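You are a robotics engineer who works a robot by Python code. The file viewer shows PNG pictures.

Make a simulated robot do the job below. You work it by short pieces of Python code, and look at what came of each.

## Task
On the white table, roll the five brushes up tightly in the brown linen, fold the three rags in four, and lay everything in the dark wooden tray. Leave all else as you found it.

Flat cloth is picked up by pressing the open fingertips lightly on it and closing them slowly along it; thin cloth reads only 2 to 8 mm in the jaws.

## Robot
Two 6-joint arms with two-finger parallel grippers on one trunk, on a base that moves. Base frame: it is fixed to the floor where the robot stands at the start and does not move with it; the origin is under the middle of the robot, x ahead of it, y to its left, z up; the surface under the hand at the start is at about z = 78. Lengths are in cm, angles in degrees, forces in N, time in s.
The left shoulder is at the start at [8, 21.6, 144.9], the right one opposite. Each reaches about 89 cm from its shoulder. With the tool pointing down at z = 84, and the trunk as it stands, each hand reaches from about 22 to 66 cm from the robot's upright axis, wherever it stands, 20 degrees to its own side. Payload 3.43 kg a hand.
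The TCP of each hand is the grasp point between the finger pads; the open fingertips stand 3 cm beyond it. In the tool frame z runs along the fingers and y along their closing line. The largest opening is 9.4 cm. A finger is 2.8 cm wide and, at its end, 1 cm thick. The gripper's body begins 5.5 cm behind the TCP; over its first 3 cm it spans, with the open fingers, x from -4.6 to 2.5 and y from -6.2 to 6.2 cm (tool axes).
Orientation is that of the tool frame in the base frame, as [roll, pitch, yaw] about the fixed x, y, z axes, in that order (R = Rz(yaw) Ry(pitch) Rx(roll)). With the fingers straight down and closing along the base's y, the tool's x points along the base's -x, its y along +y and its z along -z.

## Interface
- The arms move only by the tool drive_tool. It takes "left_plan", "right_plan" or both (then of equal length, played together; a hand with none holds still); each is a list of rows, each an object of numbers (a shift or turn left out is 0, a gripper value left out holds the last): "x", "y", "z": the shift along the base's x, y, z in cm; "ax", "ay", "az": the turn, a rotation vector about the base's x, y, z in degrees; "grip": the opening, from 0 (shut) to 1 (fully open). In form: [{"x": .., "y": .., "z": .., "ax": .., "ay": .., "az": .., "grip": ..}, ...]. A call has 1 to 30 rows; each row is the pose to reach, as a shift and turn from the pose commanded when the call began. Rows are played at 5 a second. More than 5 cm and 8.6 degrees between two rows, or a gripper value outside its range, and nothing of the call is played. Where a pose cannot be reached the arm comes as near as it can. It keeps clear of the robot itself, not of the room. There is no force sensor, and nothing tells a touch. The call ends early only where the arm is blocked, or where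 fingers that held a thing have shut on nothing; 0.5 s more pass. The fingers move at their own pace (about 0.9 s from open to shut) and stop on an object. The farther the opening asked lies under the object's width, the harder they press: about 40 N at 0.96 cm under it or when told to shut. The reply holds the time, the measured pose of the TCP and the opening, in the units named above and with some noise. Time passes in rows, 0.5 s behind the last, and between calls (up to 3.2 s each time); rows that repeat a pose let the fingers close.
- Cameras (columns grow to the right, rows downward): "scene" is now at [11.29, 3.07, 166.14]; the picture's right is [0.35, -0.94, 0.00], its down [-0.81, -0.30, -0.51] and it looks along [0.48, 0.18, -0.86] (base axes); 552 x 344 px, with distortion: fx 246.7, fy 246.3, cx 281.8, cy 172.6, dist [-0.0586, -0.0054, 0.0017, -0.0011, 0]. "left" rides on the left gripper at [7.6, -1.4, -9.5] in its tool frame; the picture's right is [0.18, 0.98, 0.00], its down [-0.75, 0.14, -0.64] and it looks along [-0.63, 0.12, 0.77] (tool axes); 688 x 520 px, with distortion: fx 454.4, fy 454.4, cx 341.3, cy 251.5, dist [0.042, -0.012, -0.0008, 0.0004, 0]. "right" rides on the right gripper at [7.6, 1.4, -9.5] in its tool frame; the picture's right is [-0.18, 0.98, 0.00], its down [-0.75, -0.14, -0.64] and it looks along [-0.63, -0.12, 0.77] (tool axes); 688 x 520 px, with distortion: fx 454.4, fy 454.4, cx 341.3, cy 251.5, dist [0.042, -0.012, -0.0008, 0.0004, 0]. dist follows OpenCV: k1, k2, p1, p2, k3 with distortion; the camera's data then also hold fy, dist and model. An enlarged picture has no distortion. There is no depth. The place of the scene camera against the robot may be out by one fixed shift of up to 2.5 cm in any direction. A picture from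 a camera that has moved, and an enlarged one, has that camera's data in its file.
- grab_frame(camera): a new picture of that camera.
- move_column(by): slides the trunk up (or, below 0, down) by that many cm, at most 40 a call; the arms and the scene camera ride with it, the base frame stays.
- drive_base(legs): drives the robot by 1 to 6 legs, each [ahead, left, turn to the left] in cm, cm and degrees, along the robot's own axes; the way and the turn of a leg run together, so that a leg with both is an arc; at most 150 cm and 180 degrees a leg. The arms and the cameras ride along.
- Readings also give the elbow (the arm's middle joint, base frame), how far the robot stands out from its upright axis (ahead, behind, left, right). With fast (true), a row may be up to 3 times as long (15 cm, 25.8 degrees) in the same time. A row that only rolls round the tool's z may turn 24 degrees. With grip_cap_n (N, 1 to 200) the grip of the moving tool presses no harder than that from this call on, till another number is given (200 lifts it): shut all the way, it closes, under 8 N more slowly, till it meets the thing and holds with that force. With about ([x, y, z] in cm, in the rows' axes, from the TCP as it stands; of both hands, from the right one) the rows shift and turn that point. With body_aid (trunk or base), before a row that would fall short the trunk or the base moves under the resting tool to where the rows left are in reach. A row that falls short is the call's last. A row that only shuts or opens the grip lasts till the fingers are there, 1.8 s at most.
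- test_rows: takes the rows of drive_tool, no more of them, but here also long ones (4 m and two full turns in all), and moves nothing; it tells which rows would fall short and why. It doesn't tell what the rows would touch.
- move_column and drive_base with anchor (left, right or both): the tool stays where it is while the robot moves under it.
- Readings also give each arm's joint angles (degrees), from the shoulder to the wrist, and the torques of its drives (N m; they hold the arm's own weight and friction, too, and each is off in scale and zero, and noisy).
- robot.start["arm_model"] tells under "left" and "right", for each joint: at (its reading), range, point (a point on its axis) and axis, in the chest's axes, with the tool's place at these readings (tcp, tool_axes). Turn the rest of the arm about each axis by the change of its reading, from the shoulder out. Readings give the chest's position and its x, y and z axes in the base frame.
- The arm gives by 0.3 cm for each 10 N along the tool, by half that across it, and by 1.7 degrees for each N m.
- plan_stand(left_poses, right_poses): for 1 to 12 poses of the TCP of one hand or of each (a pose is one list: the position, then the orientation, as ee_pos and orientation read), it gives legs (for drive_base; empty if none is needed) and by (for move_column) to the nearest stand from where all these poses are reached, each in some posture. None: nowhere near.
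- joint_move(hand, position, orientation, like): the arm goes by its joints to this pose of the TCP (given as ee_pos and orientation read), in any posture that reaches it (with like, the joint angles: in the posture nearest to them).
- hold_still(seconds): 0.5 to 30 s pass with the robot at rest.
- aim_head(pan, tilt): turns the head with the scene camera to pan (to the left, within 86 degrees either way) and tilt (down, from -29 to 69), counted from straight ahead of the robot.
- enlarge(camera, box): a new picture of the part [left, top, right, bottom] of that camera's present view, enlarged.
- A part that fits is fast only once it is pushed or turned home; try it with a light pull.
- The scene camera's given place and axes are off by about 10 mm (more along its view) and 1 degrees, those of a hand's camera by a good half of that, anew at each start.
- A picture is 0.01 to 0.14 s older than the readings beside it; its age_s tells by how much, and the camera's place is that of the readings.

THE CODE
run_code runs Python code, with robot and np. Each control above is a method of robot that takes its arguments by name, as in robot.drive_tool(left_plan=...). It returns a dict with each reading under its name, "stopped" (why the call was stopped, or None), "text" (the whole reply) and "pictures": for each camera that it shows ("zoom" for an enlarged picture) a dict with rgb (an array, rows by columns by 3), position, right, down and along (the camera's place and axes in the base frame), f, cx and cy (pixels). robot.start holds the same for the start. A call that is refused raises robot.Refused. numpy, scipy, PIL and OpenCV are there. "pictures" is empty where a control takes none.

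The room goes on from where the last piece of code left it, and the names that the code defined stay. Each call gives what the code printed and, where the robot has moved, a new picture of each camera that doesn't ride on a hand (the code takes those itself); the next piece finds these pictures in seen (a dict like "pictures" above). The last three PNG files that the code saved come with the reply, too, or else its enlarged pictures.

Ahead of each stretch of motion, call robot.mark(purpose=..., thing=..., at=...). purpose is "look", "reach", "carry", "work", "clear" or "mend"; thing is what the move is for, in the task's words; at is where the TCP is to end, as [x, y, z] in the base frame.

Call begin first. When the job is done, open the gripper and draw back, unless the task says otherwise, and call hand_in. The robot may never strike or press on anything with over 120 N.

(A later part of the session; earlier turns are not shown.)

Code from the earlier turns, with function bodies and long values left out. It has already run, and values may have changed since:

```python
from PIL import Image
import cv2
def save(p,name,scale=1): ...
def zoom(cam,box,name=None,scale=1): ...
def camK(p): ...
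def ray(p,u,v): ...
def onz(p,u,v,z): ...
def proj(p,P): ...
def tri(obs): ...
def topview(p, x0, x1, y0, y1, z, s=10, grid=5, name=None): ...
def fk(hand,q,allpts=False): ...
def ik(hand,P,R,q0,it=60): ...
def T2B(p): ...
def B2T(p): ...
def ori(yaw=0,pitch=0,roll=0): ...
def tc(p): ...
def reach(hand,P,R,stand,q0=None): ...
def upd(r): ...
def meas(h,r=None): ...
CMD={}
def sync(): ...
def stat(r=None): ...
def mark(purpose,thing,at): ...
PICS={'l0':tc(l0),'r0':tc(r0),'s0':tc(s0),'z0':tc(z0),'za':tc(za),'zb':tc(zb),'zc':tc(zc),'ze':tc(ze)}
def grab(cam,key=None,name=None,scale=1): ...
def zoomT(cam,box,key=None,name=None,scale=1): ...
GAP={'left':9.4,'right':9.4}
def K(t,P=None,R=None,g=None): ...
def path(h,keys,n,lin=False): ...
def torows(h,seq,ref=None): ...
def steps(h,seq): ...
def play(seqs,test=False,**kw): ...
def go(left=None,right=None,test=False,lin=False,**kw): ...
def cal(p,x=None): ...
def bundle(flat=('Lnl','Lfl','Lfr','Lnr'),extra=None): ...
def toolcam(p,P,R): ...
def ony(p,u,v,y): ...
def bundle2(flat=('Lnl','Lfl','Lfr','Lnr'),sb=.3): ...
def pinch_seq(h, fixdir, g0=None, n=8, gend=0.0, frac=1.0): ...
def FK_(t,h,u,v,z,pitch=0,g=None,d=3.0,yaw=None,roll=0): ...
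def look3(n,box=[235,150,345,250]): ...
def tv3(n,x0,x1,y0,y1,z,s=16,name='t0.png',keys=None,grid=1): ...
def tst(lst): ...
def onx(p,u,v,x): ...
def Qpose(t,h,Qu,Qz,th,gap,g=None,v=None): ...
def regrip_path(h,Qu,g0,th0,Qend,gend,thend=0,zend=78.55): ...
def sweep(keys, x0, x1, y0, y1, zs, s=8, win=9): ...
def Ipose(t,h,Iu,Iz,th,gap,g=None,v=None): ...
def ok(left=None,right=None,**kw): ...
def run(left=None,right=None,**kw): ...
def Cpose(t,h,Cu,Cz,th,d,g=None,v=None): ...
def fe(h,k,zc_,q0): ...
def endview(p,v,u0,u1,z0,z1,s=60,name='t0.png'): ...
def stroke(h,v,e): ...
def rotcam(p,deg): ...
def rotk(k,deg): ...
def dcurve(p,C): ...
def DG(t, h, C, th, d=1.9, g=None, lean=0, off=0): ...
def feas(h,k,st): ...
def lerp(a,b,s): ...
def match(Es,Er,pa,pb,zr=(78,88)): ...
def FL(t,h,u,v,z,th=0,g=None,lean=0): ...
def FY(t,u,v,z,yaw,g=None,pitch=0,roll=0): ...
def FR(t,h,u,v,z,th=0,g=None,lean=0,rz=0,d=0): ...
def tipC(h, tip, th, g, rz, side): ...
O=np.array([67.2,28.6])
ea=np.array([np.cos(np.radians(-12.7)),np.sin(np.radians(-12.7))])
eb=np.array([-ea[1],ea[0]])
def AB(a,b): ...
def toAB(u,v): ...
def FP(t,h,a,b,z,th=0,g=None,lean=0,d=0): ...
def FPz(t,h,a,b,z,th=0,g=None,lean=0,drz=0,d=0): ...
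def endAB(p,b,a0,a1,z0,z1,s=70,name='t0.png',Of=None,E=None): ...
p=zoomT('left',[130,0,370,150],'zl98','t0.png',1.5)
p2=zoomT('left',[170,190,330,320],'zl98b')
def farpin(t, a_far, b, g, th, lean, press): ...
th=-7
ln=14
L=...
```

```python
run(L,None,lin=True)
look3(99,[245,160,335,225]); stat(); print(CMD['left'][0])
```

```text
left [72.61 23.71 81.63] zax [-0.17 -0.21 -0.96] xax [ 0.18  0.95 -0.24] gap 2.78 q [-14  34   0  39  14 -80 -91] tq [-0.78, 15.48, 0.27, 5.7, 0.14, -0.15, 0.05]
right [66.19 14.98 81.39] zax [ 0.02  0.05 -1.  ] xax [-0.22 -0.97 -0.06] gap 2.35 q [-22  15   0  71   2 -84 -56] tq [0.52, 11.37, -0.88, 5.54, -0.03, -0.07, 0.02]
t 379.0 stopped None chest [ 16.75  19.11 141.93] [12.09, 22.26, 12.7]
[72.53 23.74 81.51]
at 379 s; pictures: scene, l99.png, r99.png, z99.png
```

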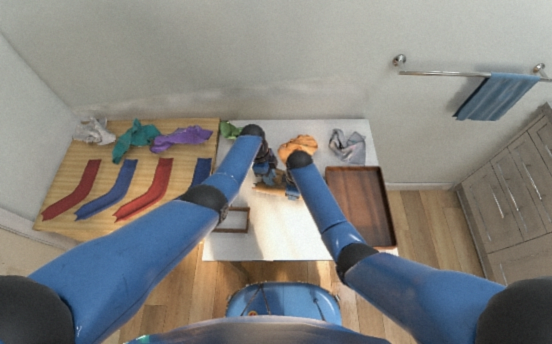

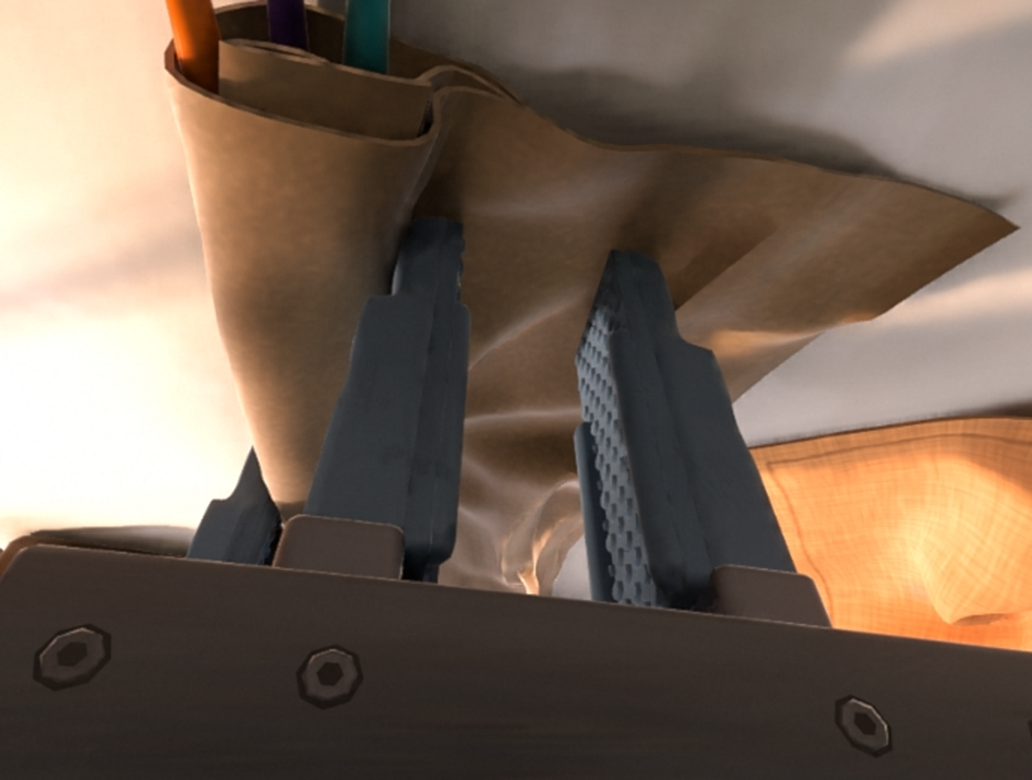

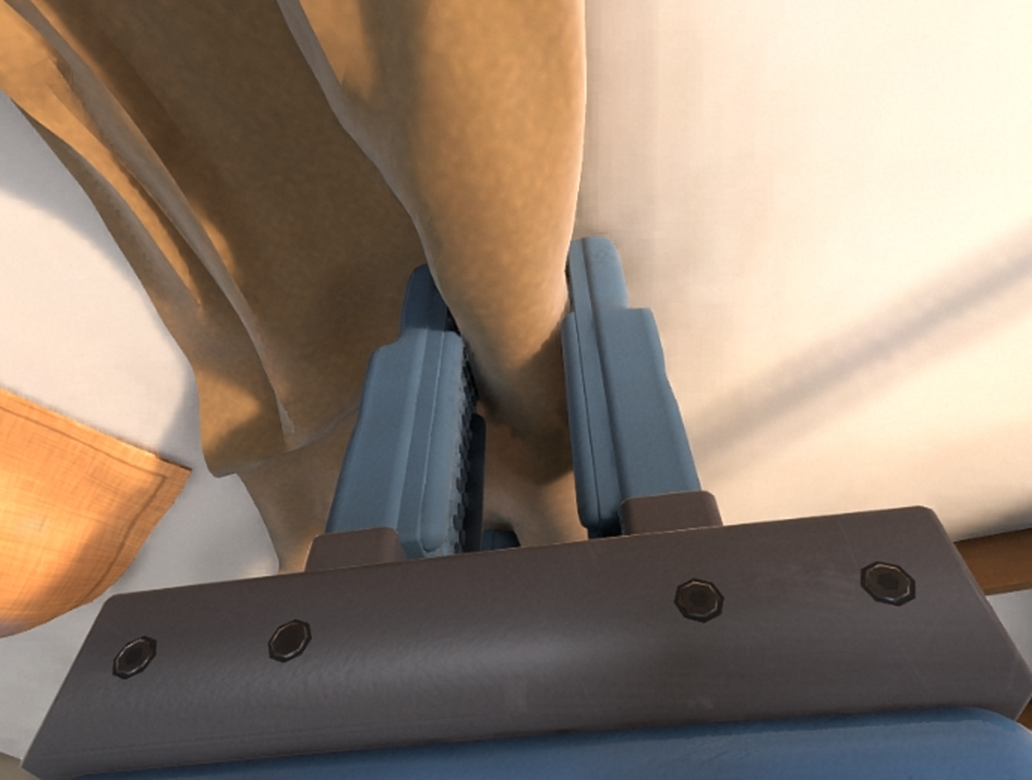

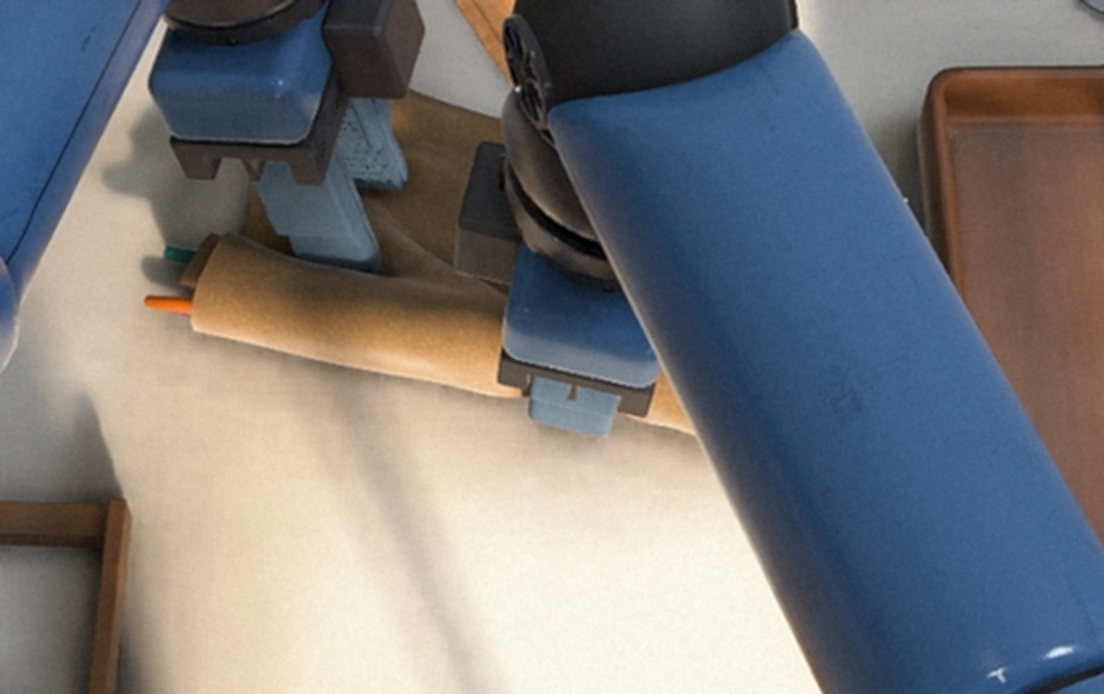

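```python
C0=np.array([*AB(2.0,-13.3),79.83]); print(C0)
mark('work','brown linen',[65.5,16.0,87.5])
L=[FP(3,'left',6.0,-4.0,81.5,-6,g=2.8,lean=14),FR(8,'left',70.5,28.5,88.0,-8,g=4.0,lean=14,rz=-8),FR(12,'left',68.0,29.0,92.0,-10,g=5.0,lean=14,rz=-4)]
R=[K(4),FR(7,'right',C0[0],C0[1],81.3,0,lean=3,rz=-12.7,d=1.5),FR(12,'right',65.8,15.7,85.0,12,lean=3,rz=-8,d=1.5)]
run(L,R)
look3(100,[245,160,335,225]); stat()
```

```text
[66.23 15.19 79.83]
!! clock: 381.9
left_ee_pos: [60.51, 43.81, 94.91]
left_orientation: [-169.6, 13.8, 101.0]
left_finger_gap: 5.02
left_joint angles: [-7.6, 21.0, 0.0, 84.7, 16.1, -114.1, -79.7]
left_joint torques: [-0.61, 13.92, 0.35, 7.8, 0.36, -0.32, 0.08]
left_elbow: [31.8, 46.5, 109.5]
right_ee_pos: [60.5, 29.46, 86.47]
right_orientation: [-168.0, 3.1, -84.7]
right_finger_gap: 1.86
right_joint angles: [-25.8, 7.4, 0.0, 89.3, -4.0, -85.0, -56.7]
right_joint torques: [0.82, 10.04, -0.94, 6.27, -0.01, 0.29, -0.02]
right_elbow: [31.3, 8.1, 106.5]
left joints allow a turn about the tool's z of: [90.0, -250.0]
right joints allow a turn about the tool's z of: [220.0, -110.0]
trunk travel left (down, up): [-75.1, 8.9]
robot x, y, heading: [12.09, 22.26, 12.7]
stands out: [61.0, 41.0, 38.0, 34.0]
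chest position: [12.25, 22.3, 141.93]
chest axes: [[0.976, 0.2176, -0.0001], [-0.2176, 0.976, -0.0001], [0.0001, 0.0001, 1.0]]
head pan, tilt: [-0.1, 60.0]
stopped in row 12 (right hand): the held thing left the tool; the commanded pose is now the measured one
EXC stopped
left [68.56 29.67 94.91] zax [-0.19 -0.23 -0.96] xax [ 0.03  0.97 -0.24] gap 5.02 q [  -8   21    0   85   16 -114  -80] tq [-0.61, 13.92, 0.35, 7.8, 0.36, -0.32, 0.08]
right [65.44 15.67 86.47] zax [ 0.21  0.03 -0.98] xax [-0.13 -0.99 -0.05] gap 1.86 q [-26   7   0  89  -4 -85 -57] tq [0.82, 10.04, -0.94, 6.27, -0.01, 0.29, -0.02]
t 381.9 stopped stopped in row 12 (right hand): the held thing left the tool; the commanded pose is now the measured one chest [ 16.79  19.12 141.93] [12.09, 22.26, 12.7]
left [68.56 29.67 94.91] zax [-0.19 -0.23 -0.96] xax [ 0.03  0.97 -0.24] gap 5.02 q [  -8   21    0   85   16 -114  -80] tq [-0.61, 13.92, 0.35, 7.8, 0.36, -0.32, 0.08]
right [65.44 15.67 86.47] zax [ 0.21  0.03 -0.98] xax [-0.13 -0.99 -0.05] gap 1.86 q [-26   7   0  89  -4 -85 -57] tq [0.82, 10.04, -0.94, 6.27, -0.01, 0.29, -0.02]
t 381.9 stopped stopped in row 12 (right hand): the held thing left the tool; the commanded pose is now the measured one chest [ 16.79  19.12 141.93] [12.09, 22.26, 12.7]
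at 382 s; pictures: scene, l100.png, r100.png, z100.png
```

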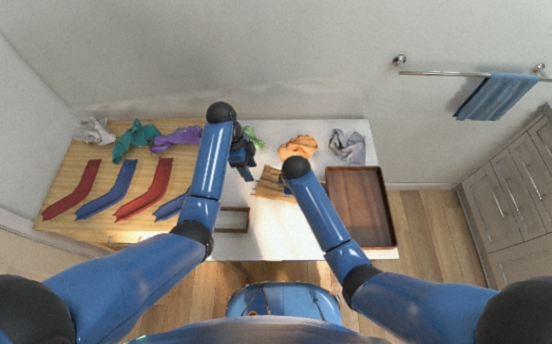

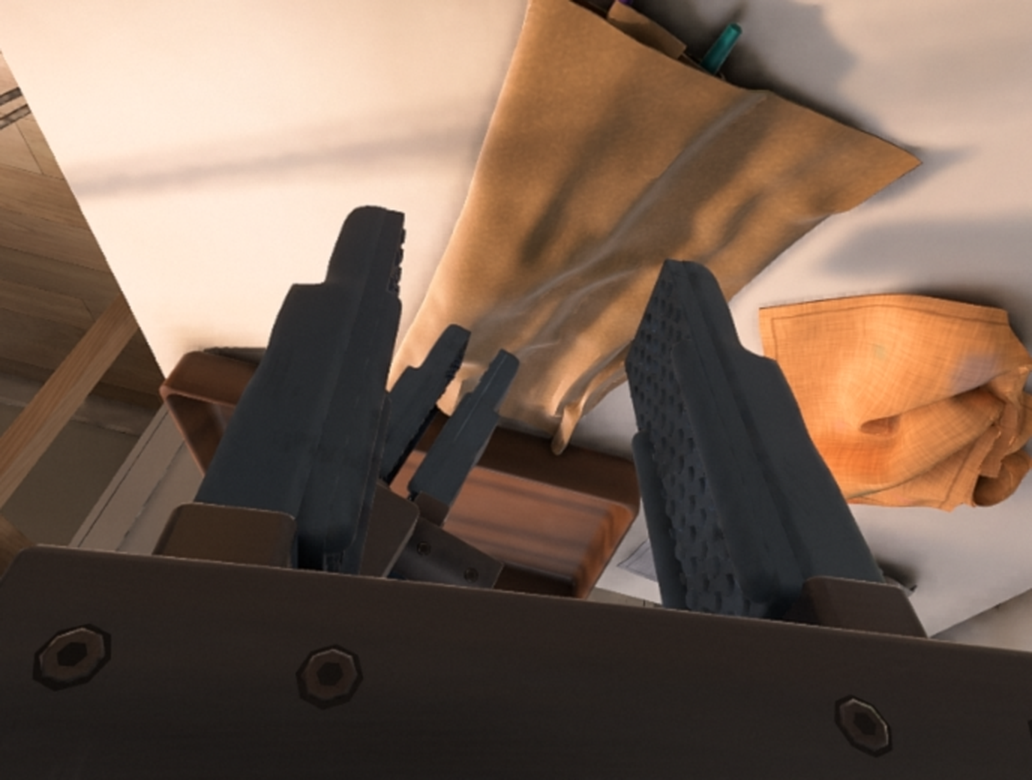

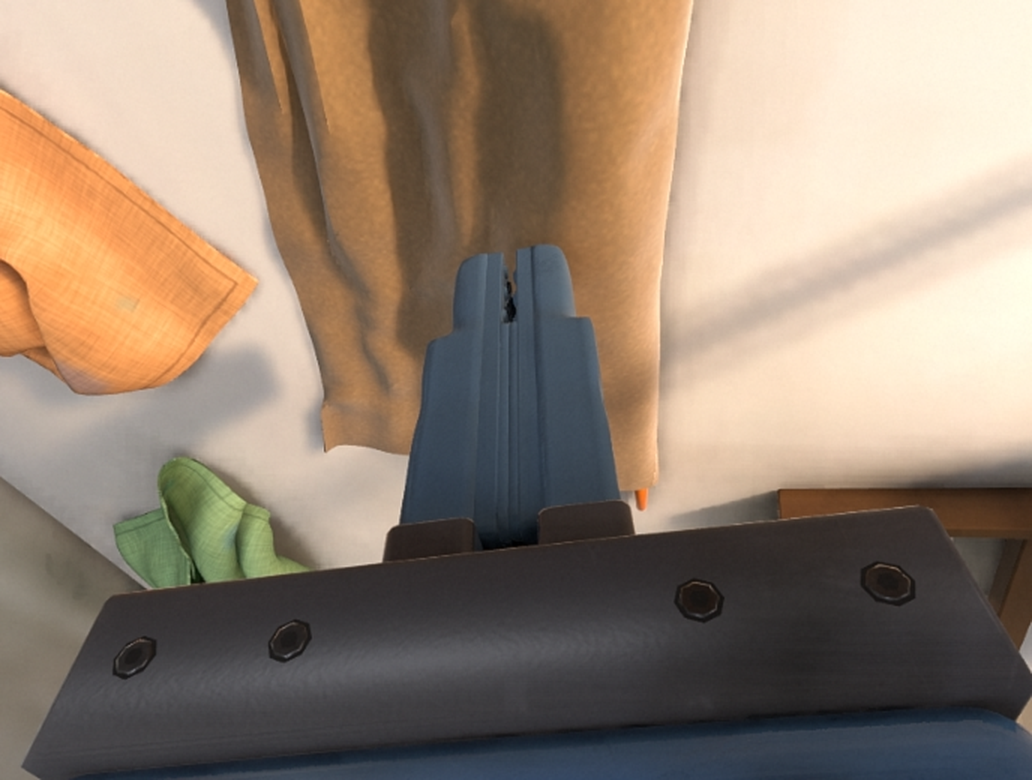

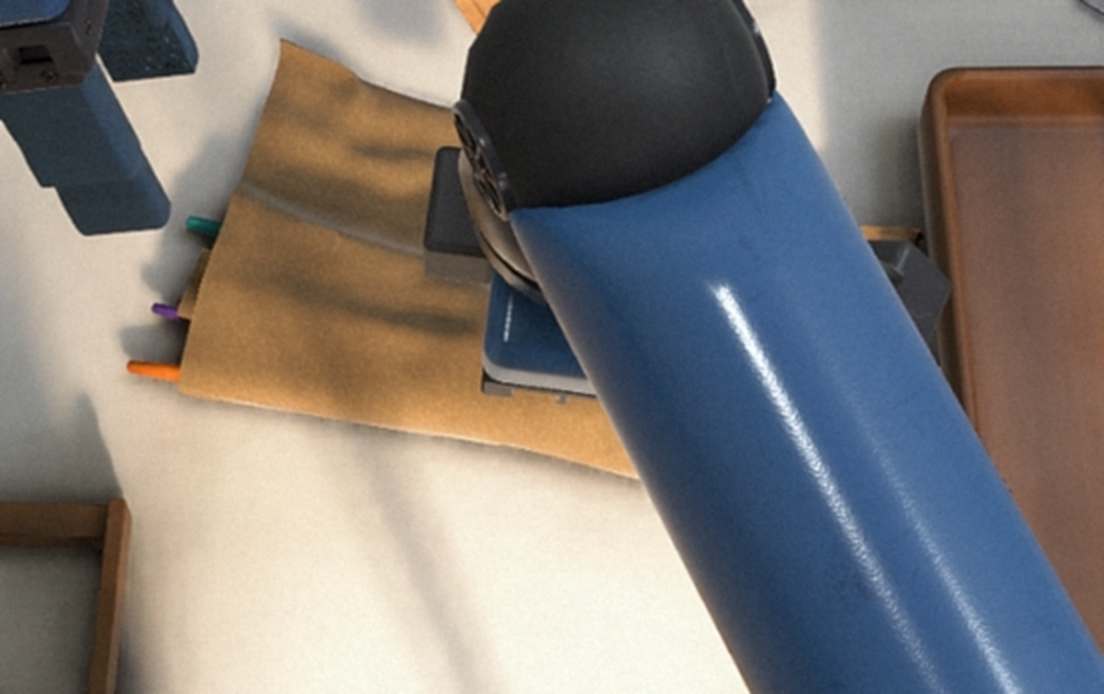

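```python
sync(); GAP['left']=5.0; GAP['right']=0.0
mark('mend','brushes',[*AB(0.2,4.0),84.5])
L=[FP(8,'left',0.6,4.2,82.0,0,g=1.3,lean=0)]
R=[FP(8,'right',8.6,-14.0,82.5,0,g=0.0,lean=20)]
run(L,R)
look3(101,[245,160,335,225]); stat()
```

```text
left [68.71 32.6  85.01] zax [-0.  0. -1.] xax [0.22 0.97 0.  ] gap 2.0 q [-10  15   0  78   0 -92 -92] tq [-0.05, 12.76, 0.23, 8.18, 0.06, 0.12, -0.02]
right [72.33 12.07 85.36] zax [ 0.08  0.33 -0.94] xax [-0.21 -0.92 -0.34] gap 0.0 q [-10  18   0  71  19 -82 -69] tq [0.12, 12.86, -0.84, 6.53, 0.29, 0.16, 0.08]
t 384.6 stopped None chest [ 16.76  19.09 141.93] [12.09, 22.26, 12.7]
at 385 s; pictures: scene, l101.png, r101.png, z101.png
```

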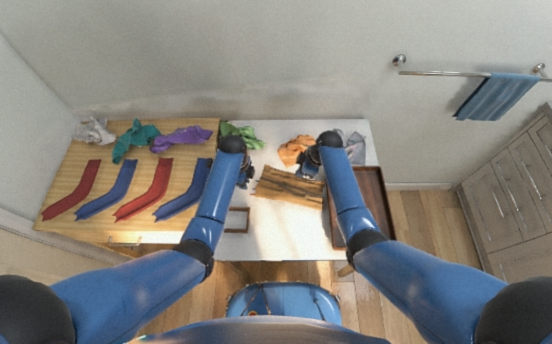

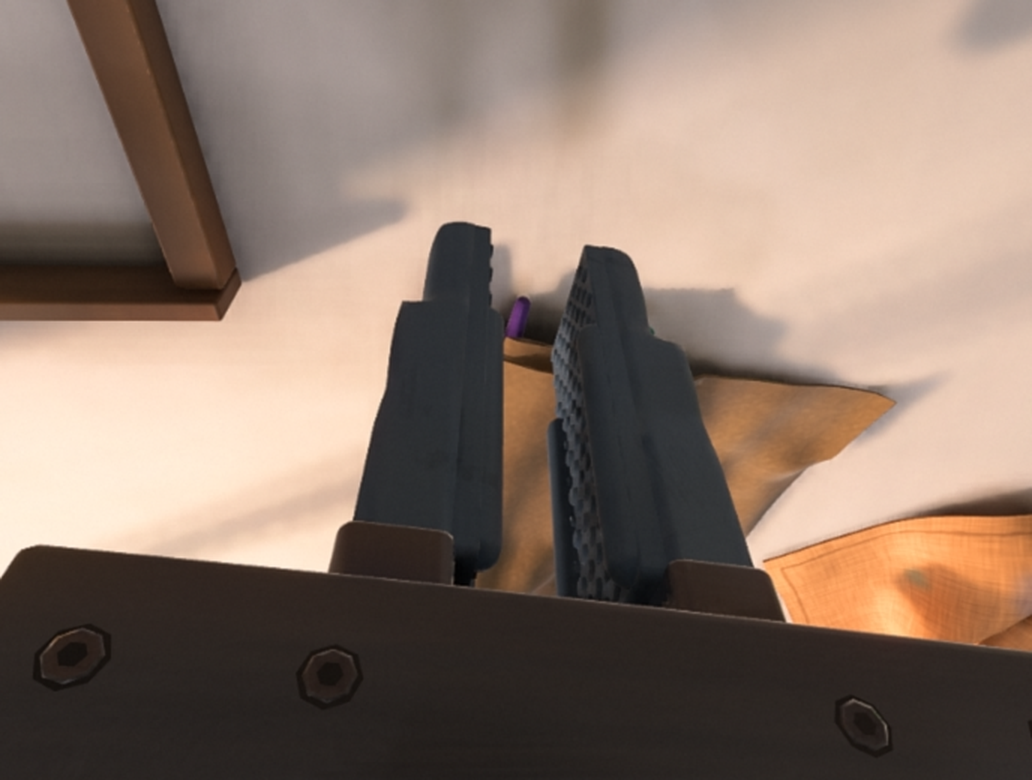

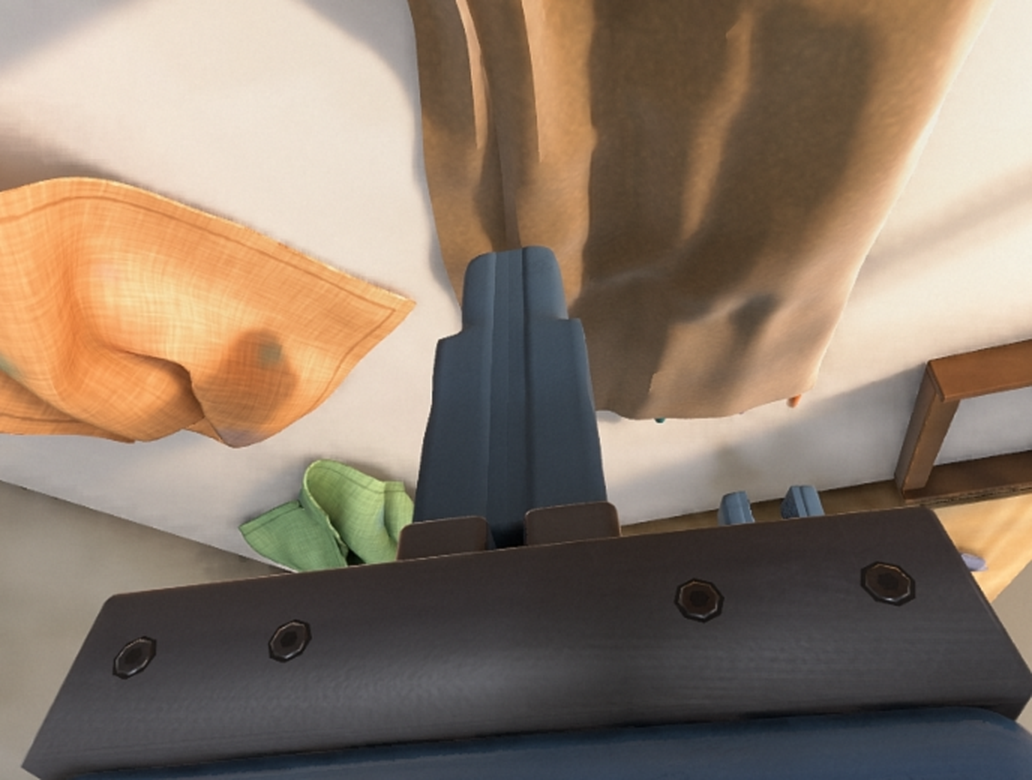

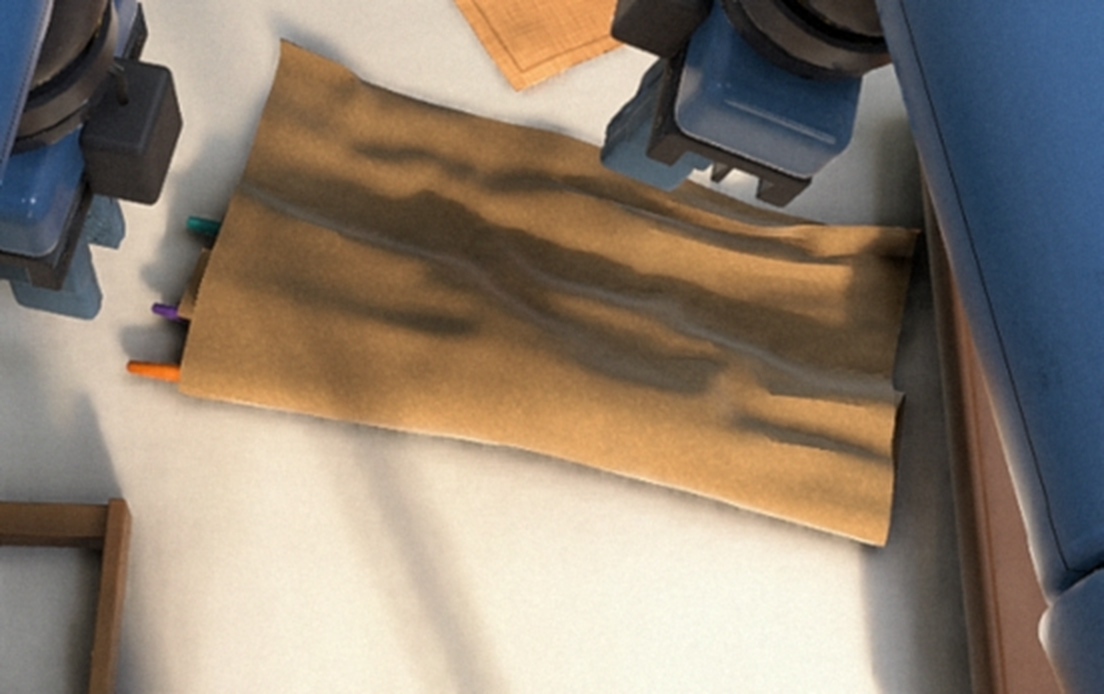

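```python
z=cal('z101'); l=cal('l101'); r=cal('r101'); z0=cal('z100'); l0=cal('l100')
for e in [(181,393),(300,412),(420,430),(520,447),(640,480),(760,515),(885,546)]:
    X=onz(z,e[0]/2,e[1]/2,78.8); print('near',toAB(*X[:2]))
for e in [(245,187),(350,232),(470,262),(560,290),(680,330),(800,375),(895,392)]:
    X=onz(z,e[0]/2,e[1]/2,79.0); print('far',toAB(*X[:2]))
for e in [(281,40),(360,78),(470,108),(600,145),(700,185),(810,225),(920,230)]:
    X=onz(z,e[0]/2,e[1]/2,78.3); print('edge',toAB(*X[:2]))
X,e=tri([(z,188/2,223/2),(l0,734/1.5,30/1.5)]); print('teal',toAB(*X[:2]),X[2],e)
X,e=tri([(z,153/2,309/2),(l,524/1.5,299/1.5)]); print('purple',toAB(*X[:2]),X[2],e)
X,e=tri([(z,128/2,367/2),(cal('r100'),642/1.5,508/1.5),(r,793/1.5,405/1.5)]); print('orange',toAB(*X[:2]),X[2],e)
topview(z,58,84,0,34,79.0,s=32,grid=2,name='t0.png')
zoomT('left',[330,0,520,90],None,None)
Image.fromarray(PICS['l100']['rgb'][0:90,330:560]).resize((1150,450),Image.BICUBIC).save('t1.png')
```

```text
near [-2.   -0.01]
near [-1.79 -4.22]
near [-1.53 -8.41]
near [ -1.4  -11.89]
near [ -1.68 -16.13]
near [ -2.04 -20.32]
near [ -2.21 -24.59]
far [ 6.18 -0.12]
far [ 5.24 -4.25]
far [ 5.01 -8.7 ]
far [  4.63 -12.03]
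far [  4.03 -16.44]
far [  3.25 -20.8 ]
far [  3.33 -24.1 ]
edge [12.84  0.34]
edge [11.88 -2.95]
edge [11.52 -7.22]
edge [ 11.03 -12.21]
edge [ 10.2  -16.08]
edge [  9.45 -20.23]
edge [ 10.11 -24.12]
teal [4.41 1.47] 79.00180628164131 [0.08, 0.08]
purple [1.02 1.87] 78.55654215035014 [0.03, 0.03]
orange [-1.26  2.16] 78.40726013765352 [0.04, 0.03, 0.03]
at 385 s; pictures: t0.png, t1.png
```

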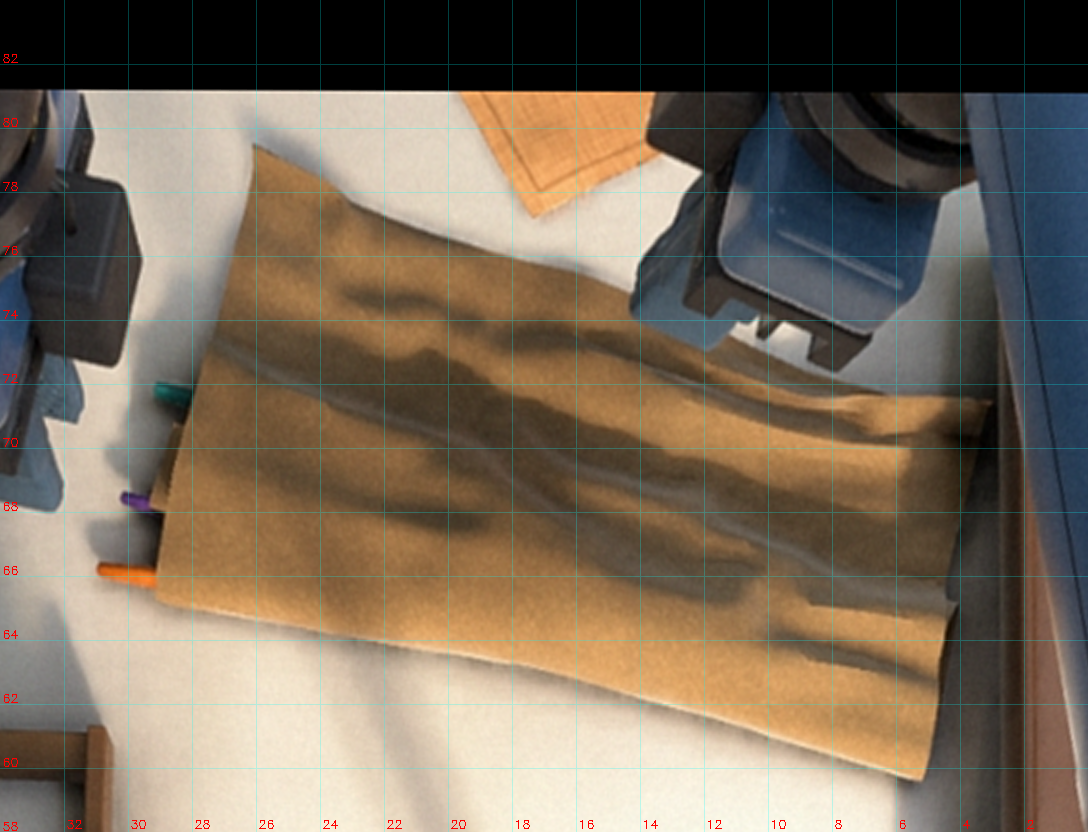

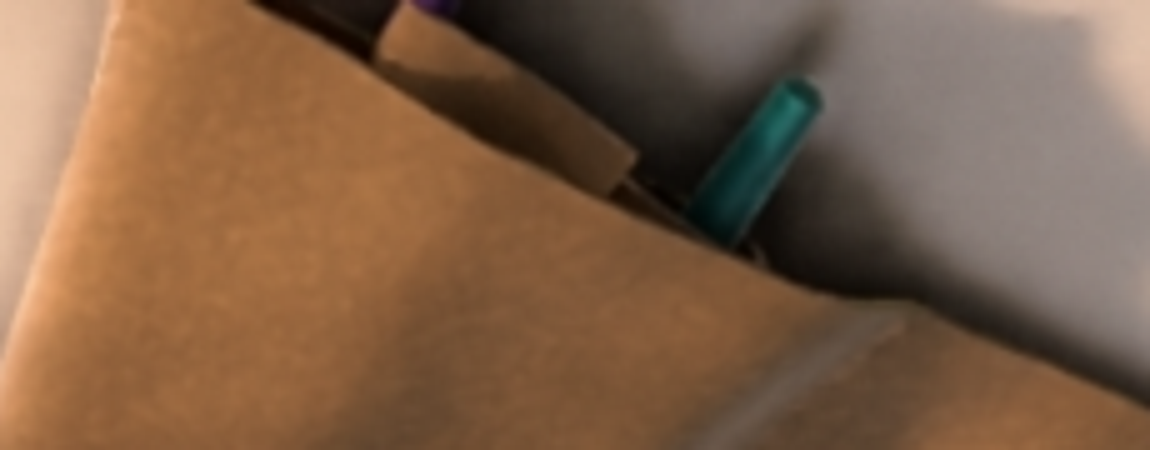

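```python
mark('mend','brushes',[*AB(1.5,1.6),81.3])
GAP['left']=1.9
L=[FP(5,'left',-0.1,3.9,78.3,0,g=1.3),FP(11,'left',-0.05,1.5,78.25,0,g=1.3),FP(15,'left',1.55,3.3,78.3,0,g=4.6),FP(19,'left',1.5,1.5,78.3,0,g=4.6),FP(21,'left',1.5,2.2,79.5,0,g=4.8)]
R=[FP(5,'right',8.9,-14.2,79.6,0,g=0.0,lean=28),FP(8,'right',8.9,-14.2,78.6,0,g=0.0,lean=28)]
run(L,R,lin=True,grip_cap_n=200)
look3(102,[245,160,335,225]); stat(); print(CMD['right'][0])
```

```text
left [69.11 30.37 82.51] zax [ 0.  0. -1.] xax [0.21 0.98 0.  ] gap 4.91 q [-13  17   0  70   0 -87 -89] tq [-0.38, 12.91, 0.24, 7.9, 0.03, 0.04, -0.01]
right [72.48 11.4  81.4 ] zax [ 0.11  0.45 -0.88] xax [-0.2  -0.86 -0.47] gap 0.0 q [ -6  19   0  61  28 -72 -78] tq [0.67, 11.72, -0.93, 5.12, 0.1, 0.06, 0.04]
t 389.9 stopped None chest [ 16.76  19.13 141.93] [12.09, 22.26, 12.7]
[72.45 11.42 81.25]
at 390 s; pictures: scene, l102.png, r102.png, z102.png
```

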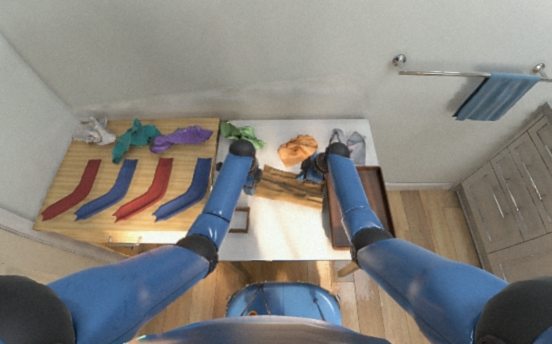

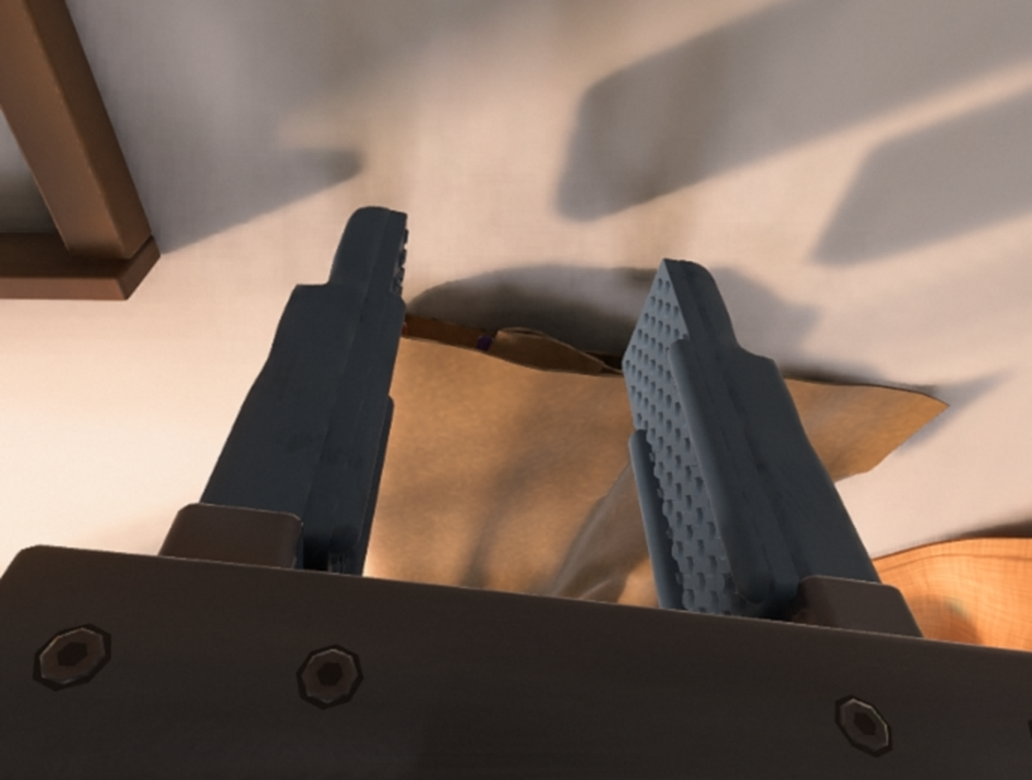

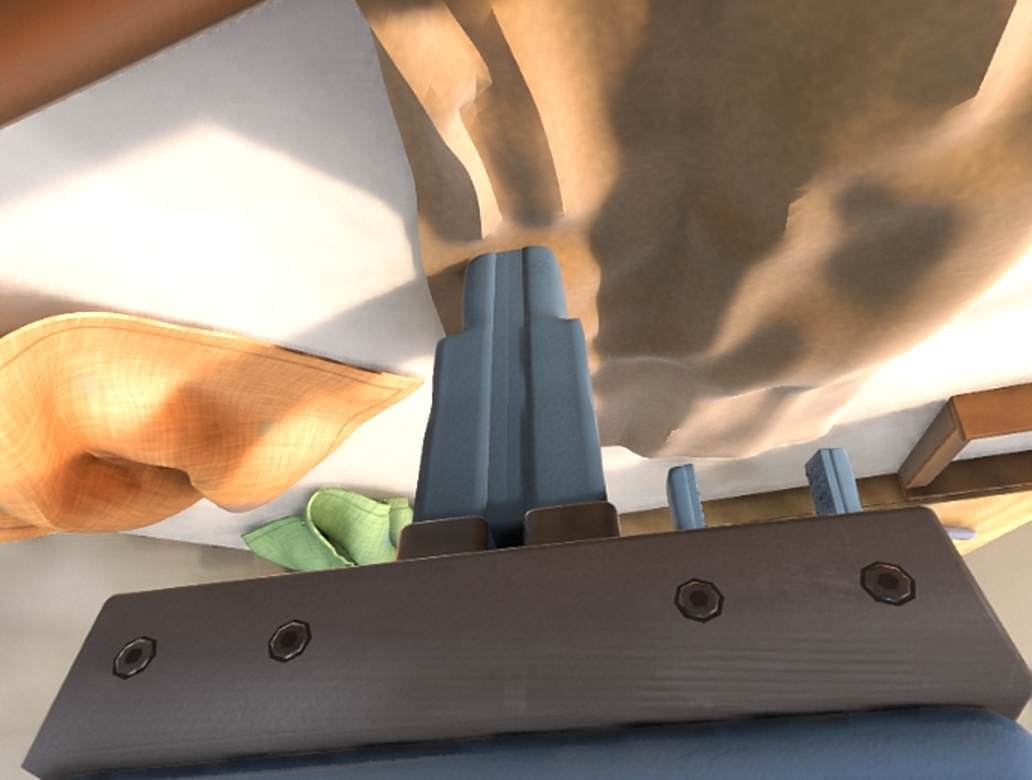

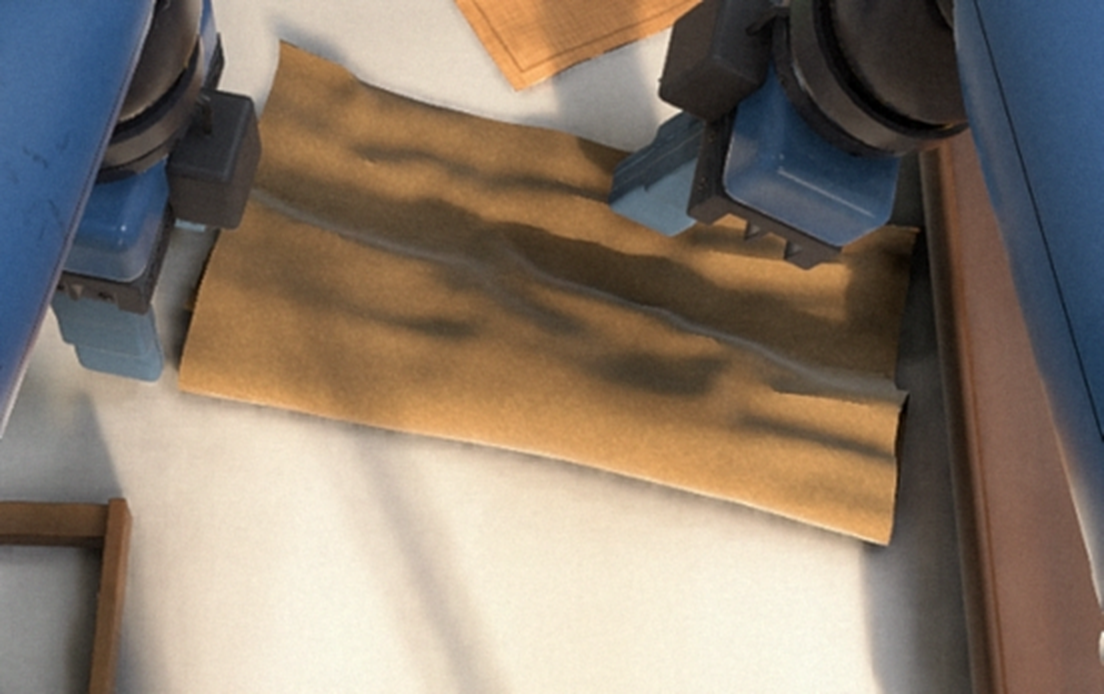

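```python
mark('work','brown linen',[*AB(0.5,-9.2),81.5])
GAP['left']=4.9
def cageL(t,near,g,z=78.45,b=-9.2,lean=10,th=0): return FP(t,'left',near+g/2,b,z,th,g=g,lean=lean)
L=[FP(3,'left',1.7,0.5,82.0,0,g=6.0,lean=3),cageL(8,-1.9,7.8,z=81.8),cageL(12,-1.9,7.8,z=78.5),cageL(13,-1.9,7.8,z=78.45),cageL(21,-1.45,4.6)]
run(L,None,lin=True)
look3(103,[245,160,335,225]); stat(); print(CMD['left'][0],CMD['right'][0])
```

```text
left [66.29 19.86 81.93] zax [-0.03 -0.18 -0.98] xax [ 0.22  0.96 -0.18] gap 4.86 q [-22  17   0  68  10 -83 -82] tq [-0.55, 6.57, 0.32, 3.38, -0.29, -0.67, 0.01]
right [72.42 11.41 81.4 ] zax [ 0.11  0.46 -0.88] xax [-0.2  -0.86 -0.47] gap 0.0 q [ -6  19   0  61  28 -72 -78] tq [0.39, 11.5, -0.85, 5.44, 0.07, -0.01, 0.06]
t 394.4 stopped None chest [ 16.67  19.1  141.94] [12.09, 22.26, 12.7]
[66.12 19.95 81.4 ] [72.45 11.42 81.25]
at 397 s; pictures: scene, l103.png, r103.png, z103.png
```

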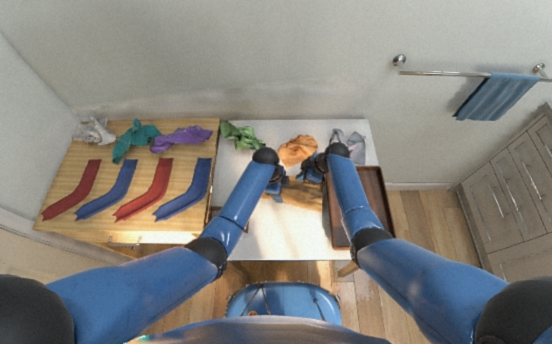

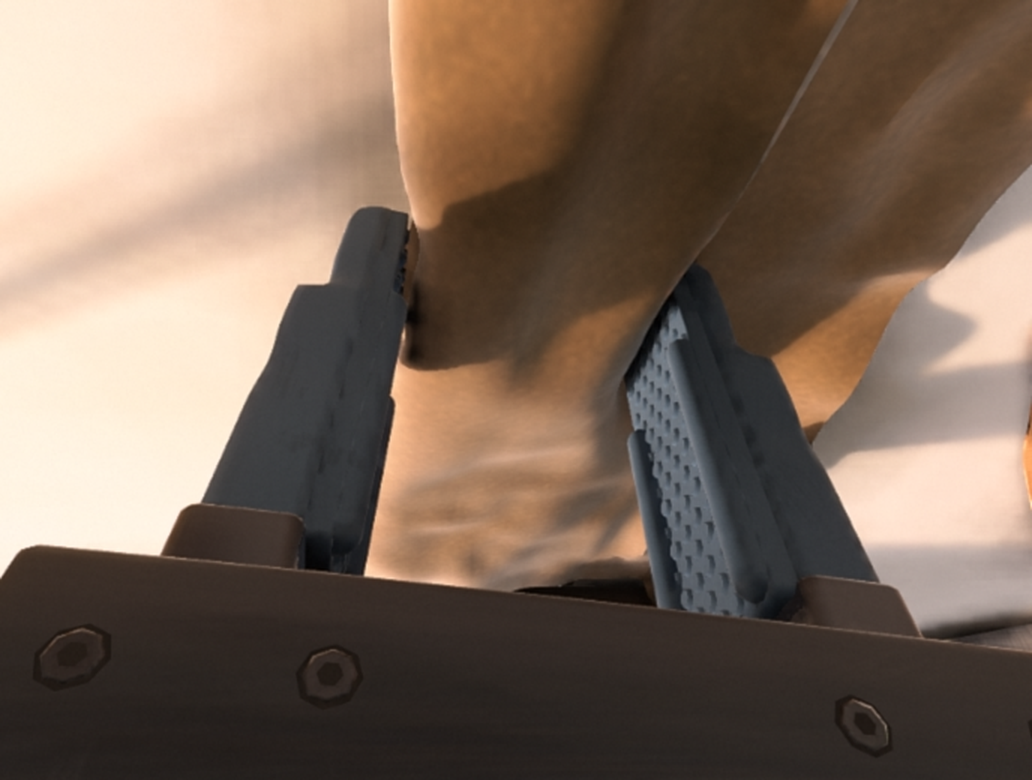

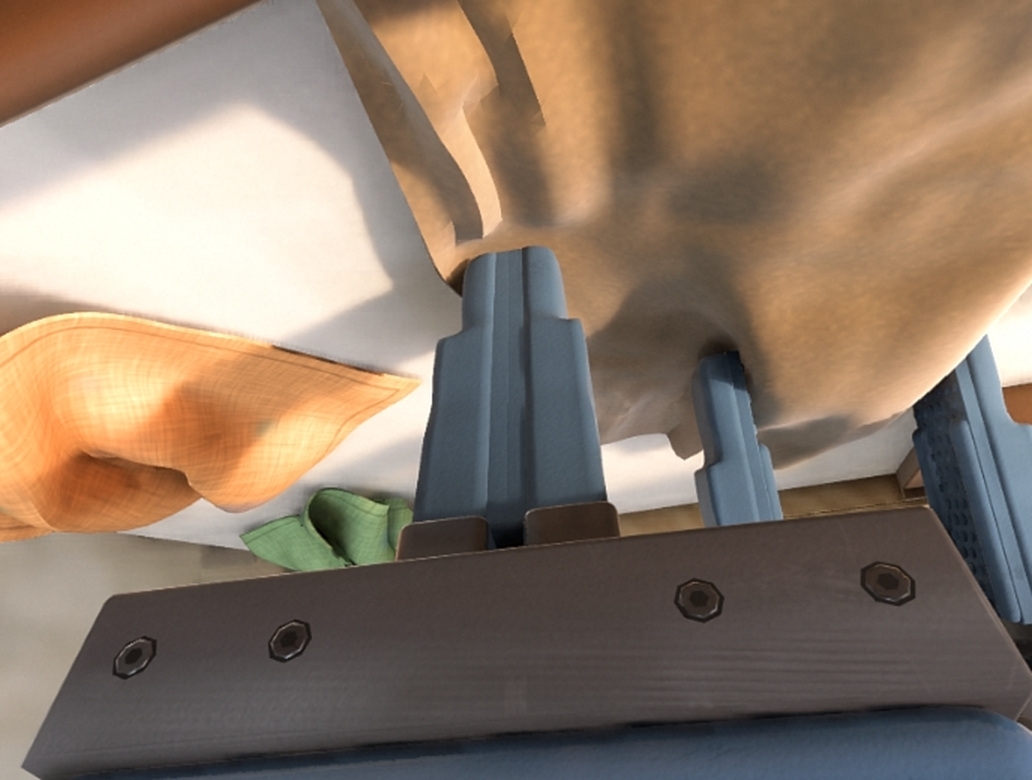

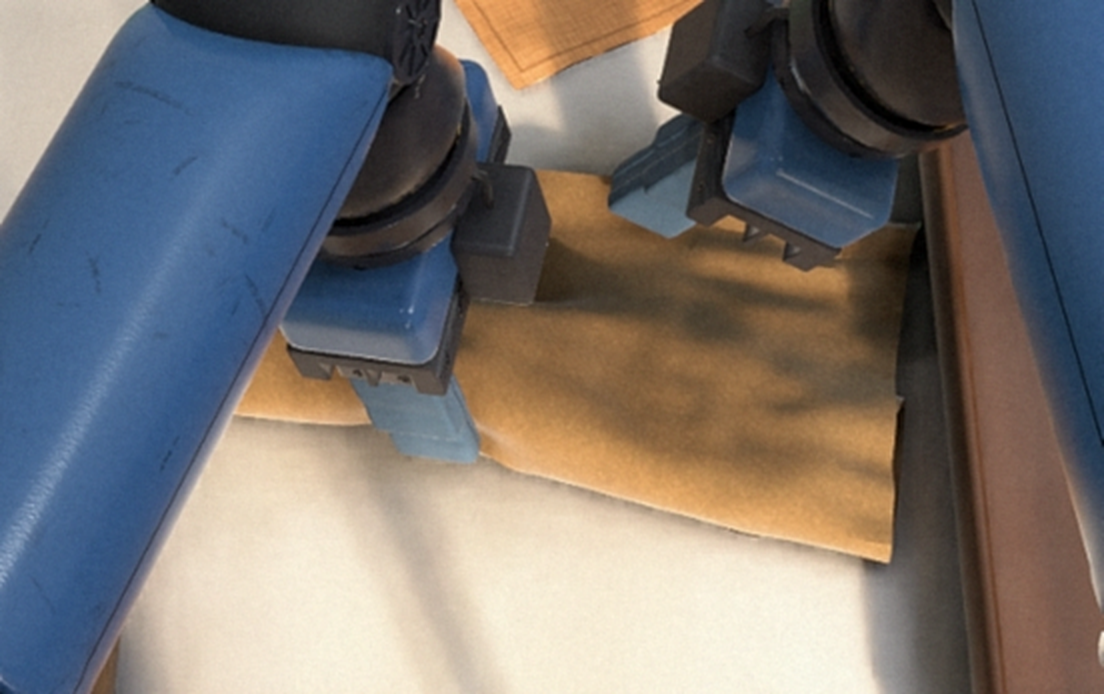

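```python
R=[FP(2,'right',8.8,-14.0,79.5,0,g=0.0,lean=28)]
L=[K(2),cageL(8,-1.15,3.3,z=78.95),cageL(11,-0.95,2.9,z=78.7)]
run(L,R,lin=True)
look3(104,[245,160,335,225]); stat(); print(CMD['left'][0],CMD['right'][0])
```

```text
!! clock: 400.8
left_ee_pos: [60.23, 33.79, 81.43]
left_orientation: [179.8, 10.1, 89.6]
left_finger_gap: 4.56
left_joint angles: [-22.3, 17.1, 0.0, 67.3, 10.0, -82.7, -81.7]
left_joint torques: [-0.56, 12.72, 0.15, 8.04, 0.17, -0.01, 0.02]
left_elbow: [29.4, 42.7, 108.4]
right_ee_pos: [68.2, 26.9, 81.47]
right_orientation: [-180.0, 27.7, -90.4]
right_finger_gap: 0.0
right_joint angles: [-5.8, 18.6, 0.0, 61.5, 27.5, -72.5, -77.9]
right_joint torques: [-0.03, 13.08, -0.87, 5.83, 0.45, 0.16, 0.06]
right_elbow: [39.0, 7.7, 108.8]
left joints allow a turn about the tool's z of: [90.0, -250.0]
right joints allow a turn about the tool's z of: [250.0, -90.0]
trunk travel left (down, up): [-75.1, 8.9]
robot x, y, heading: [12.08, 22.26, 12.7]
stands out: [60.0, 41.0, 38.0, 34.0]
chest position: [12.26, 22.29, 141.92]
chest axes: [[0.976, 0.2176, -0.0002], [-0.2176, 0.976, 0.0], [0.0002, 0.0, 1.0]]
head pan, tilt: [-0.1, 60.0]
stopped in row 1 (left hand): the held thing left the tool; the commanded pose is now the measured one
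EXC stopped
left [66.12 19.95 81.43] zax [-0.04 -0.17 -0.98] xax [ 0.22  0.96 -0.18] gap 4.56 q [-22  17   0  67  10 -83 -82] tq [-0.56, 12.72, 0.15, 8.04, 0.17, -0.01, 0.02]
right [72.41 11.5  81.47] zax [ 0.1   0.45 -0.89] xax [-0.2  -0.86 -0.46] gap 0.0 q [ -6  19   0  62  28 -72 -78] tq [-0.03, 13.08, -0.87, 5.83, 0.45, 0.16, 0.06]
t 400.8 stopped stopped in row 1 (left hand): the held thing left the tool; the commanded pose is now the measured one chest [ 16.79  19.11 141.92] [12.08, 22.26, 12.7]
left [66.12 19.95 81.43] zax [-0.04 -0.17 -0.98] xax [ 0.22  0.96 -0.18] gap 4.56 q [-22  17   0  67  10 -83 -82] tq [-0.56, 12.72, 0.15, 8.04, 0.17, -0.01, 0.02]
right [72.41 11.5  81.47] zax [ 0.1   0.45 -0.89] xax [-0.2  -0.86 -0.46] gap 0.0 q [ -6  19   0  62  28 -72 -78] tq [-0.03, 13.08, -0.87, 5.83, 0.45, 0.16, 0.06]
t 400.8 stopped stopped in row 1 (left hand): the held thing left the tool; the commanded pose is now the measured one chest [ 16.79  19.11 141.92] [12.08, 22.26, 12.7]
[66.12 19.95 81.43] [72.41 11.5  81.47]
at 401 s; pictures: scene, l104.png, r104.png, z104.png
```

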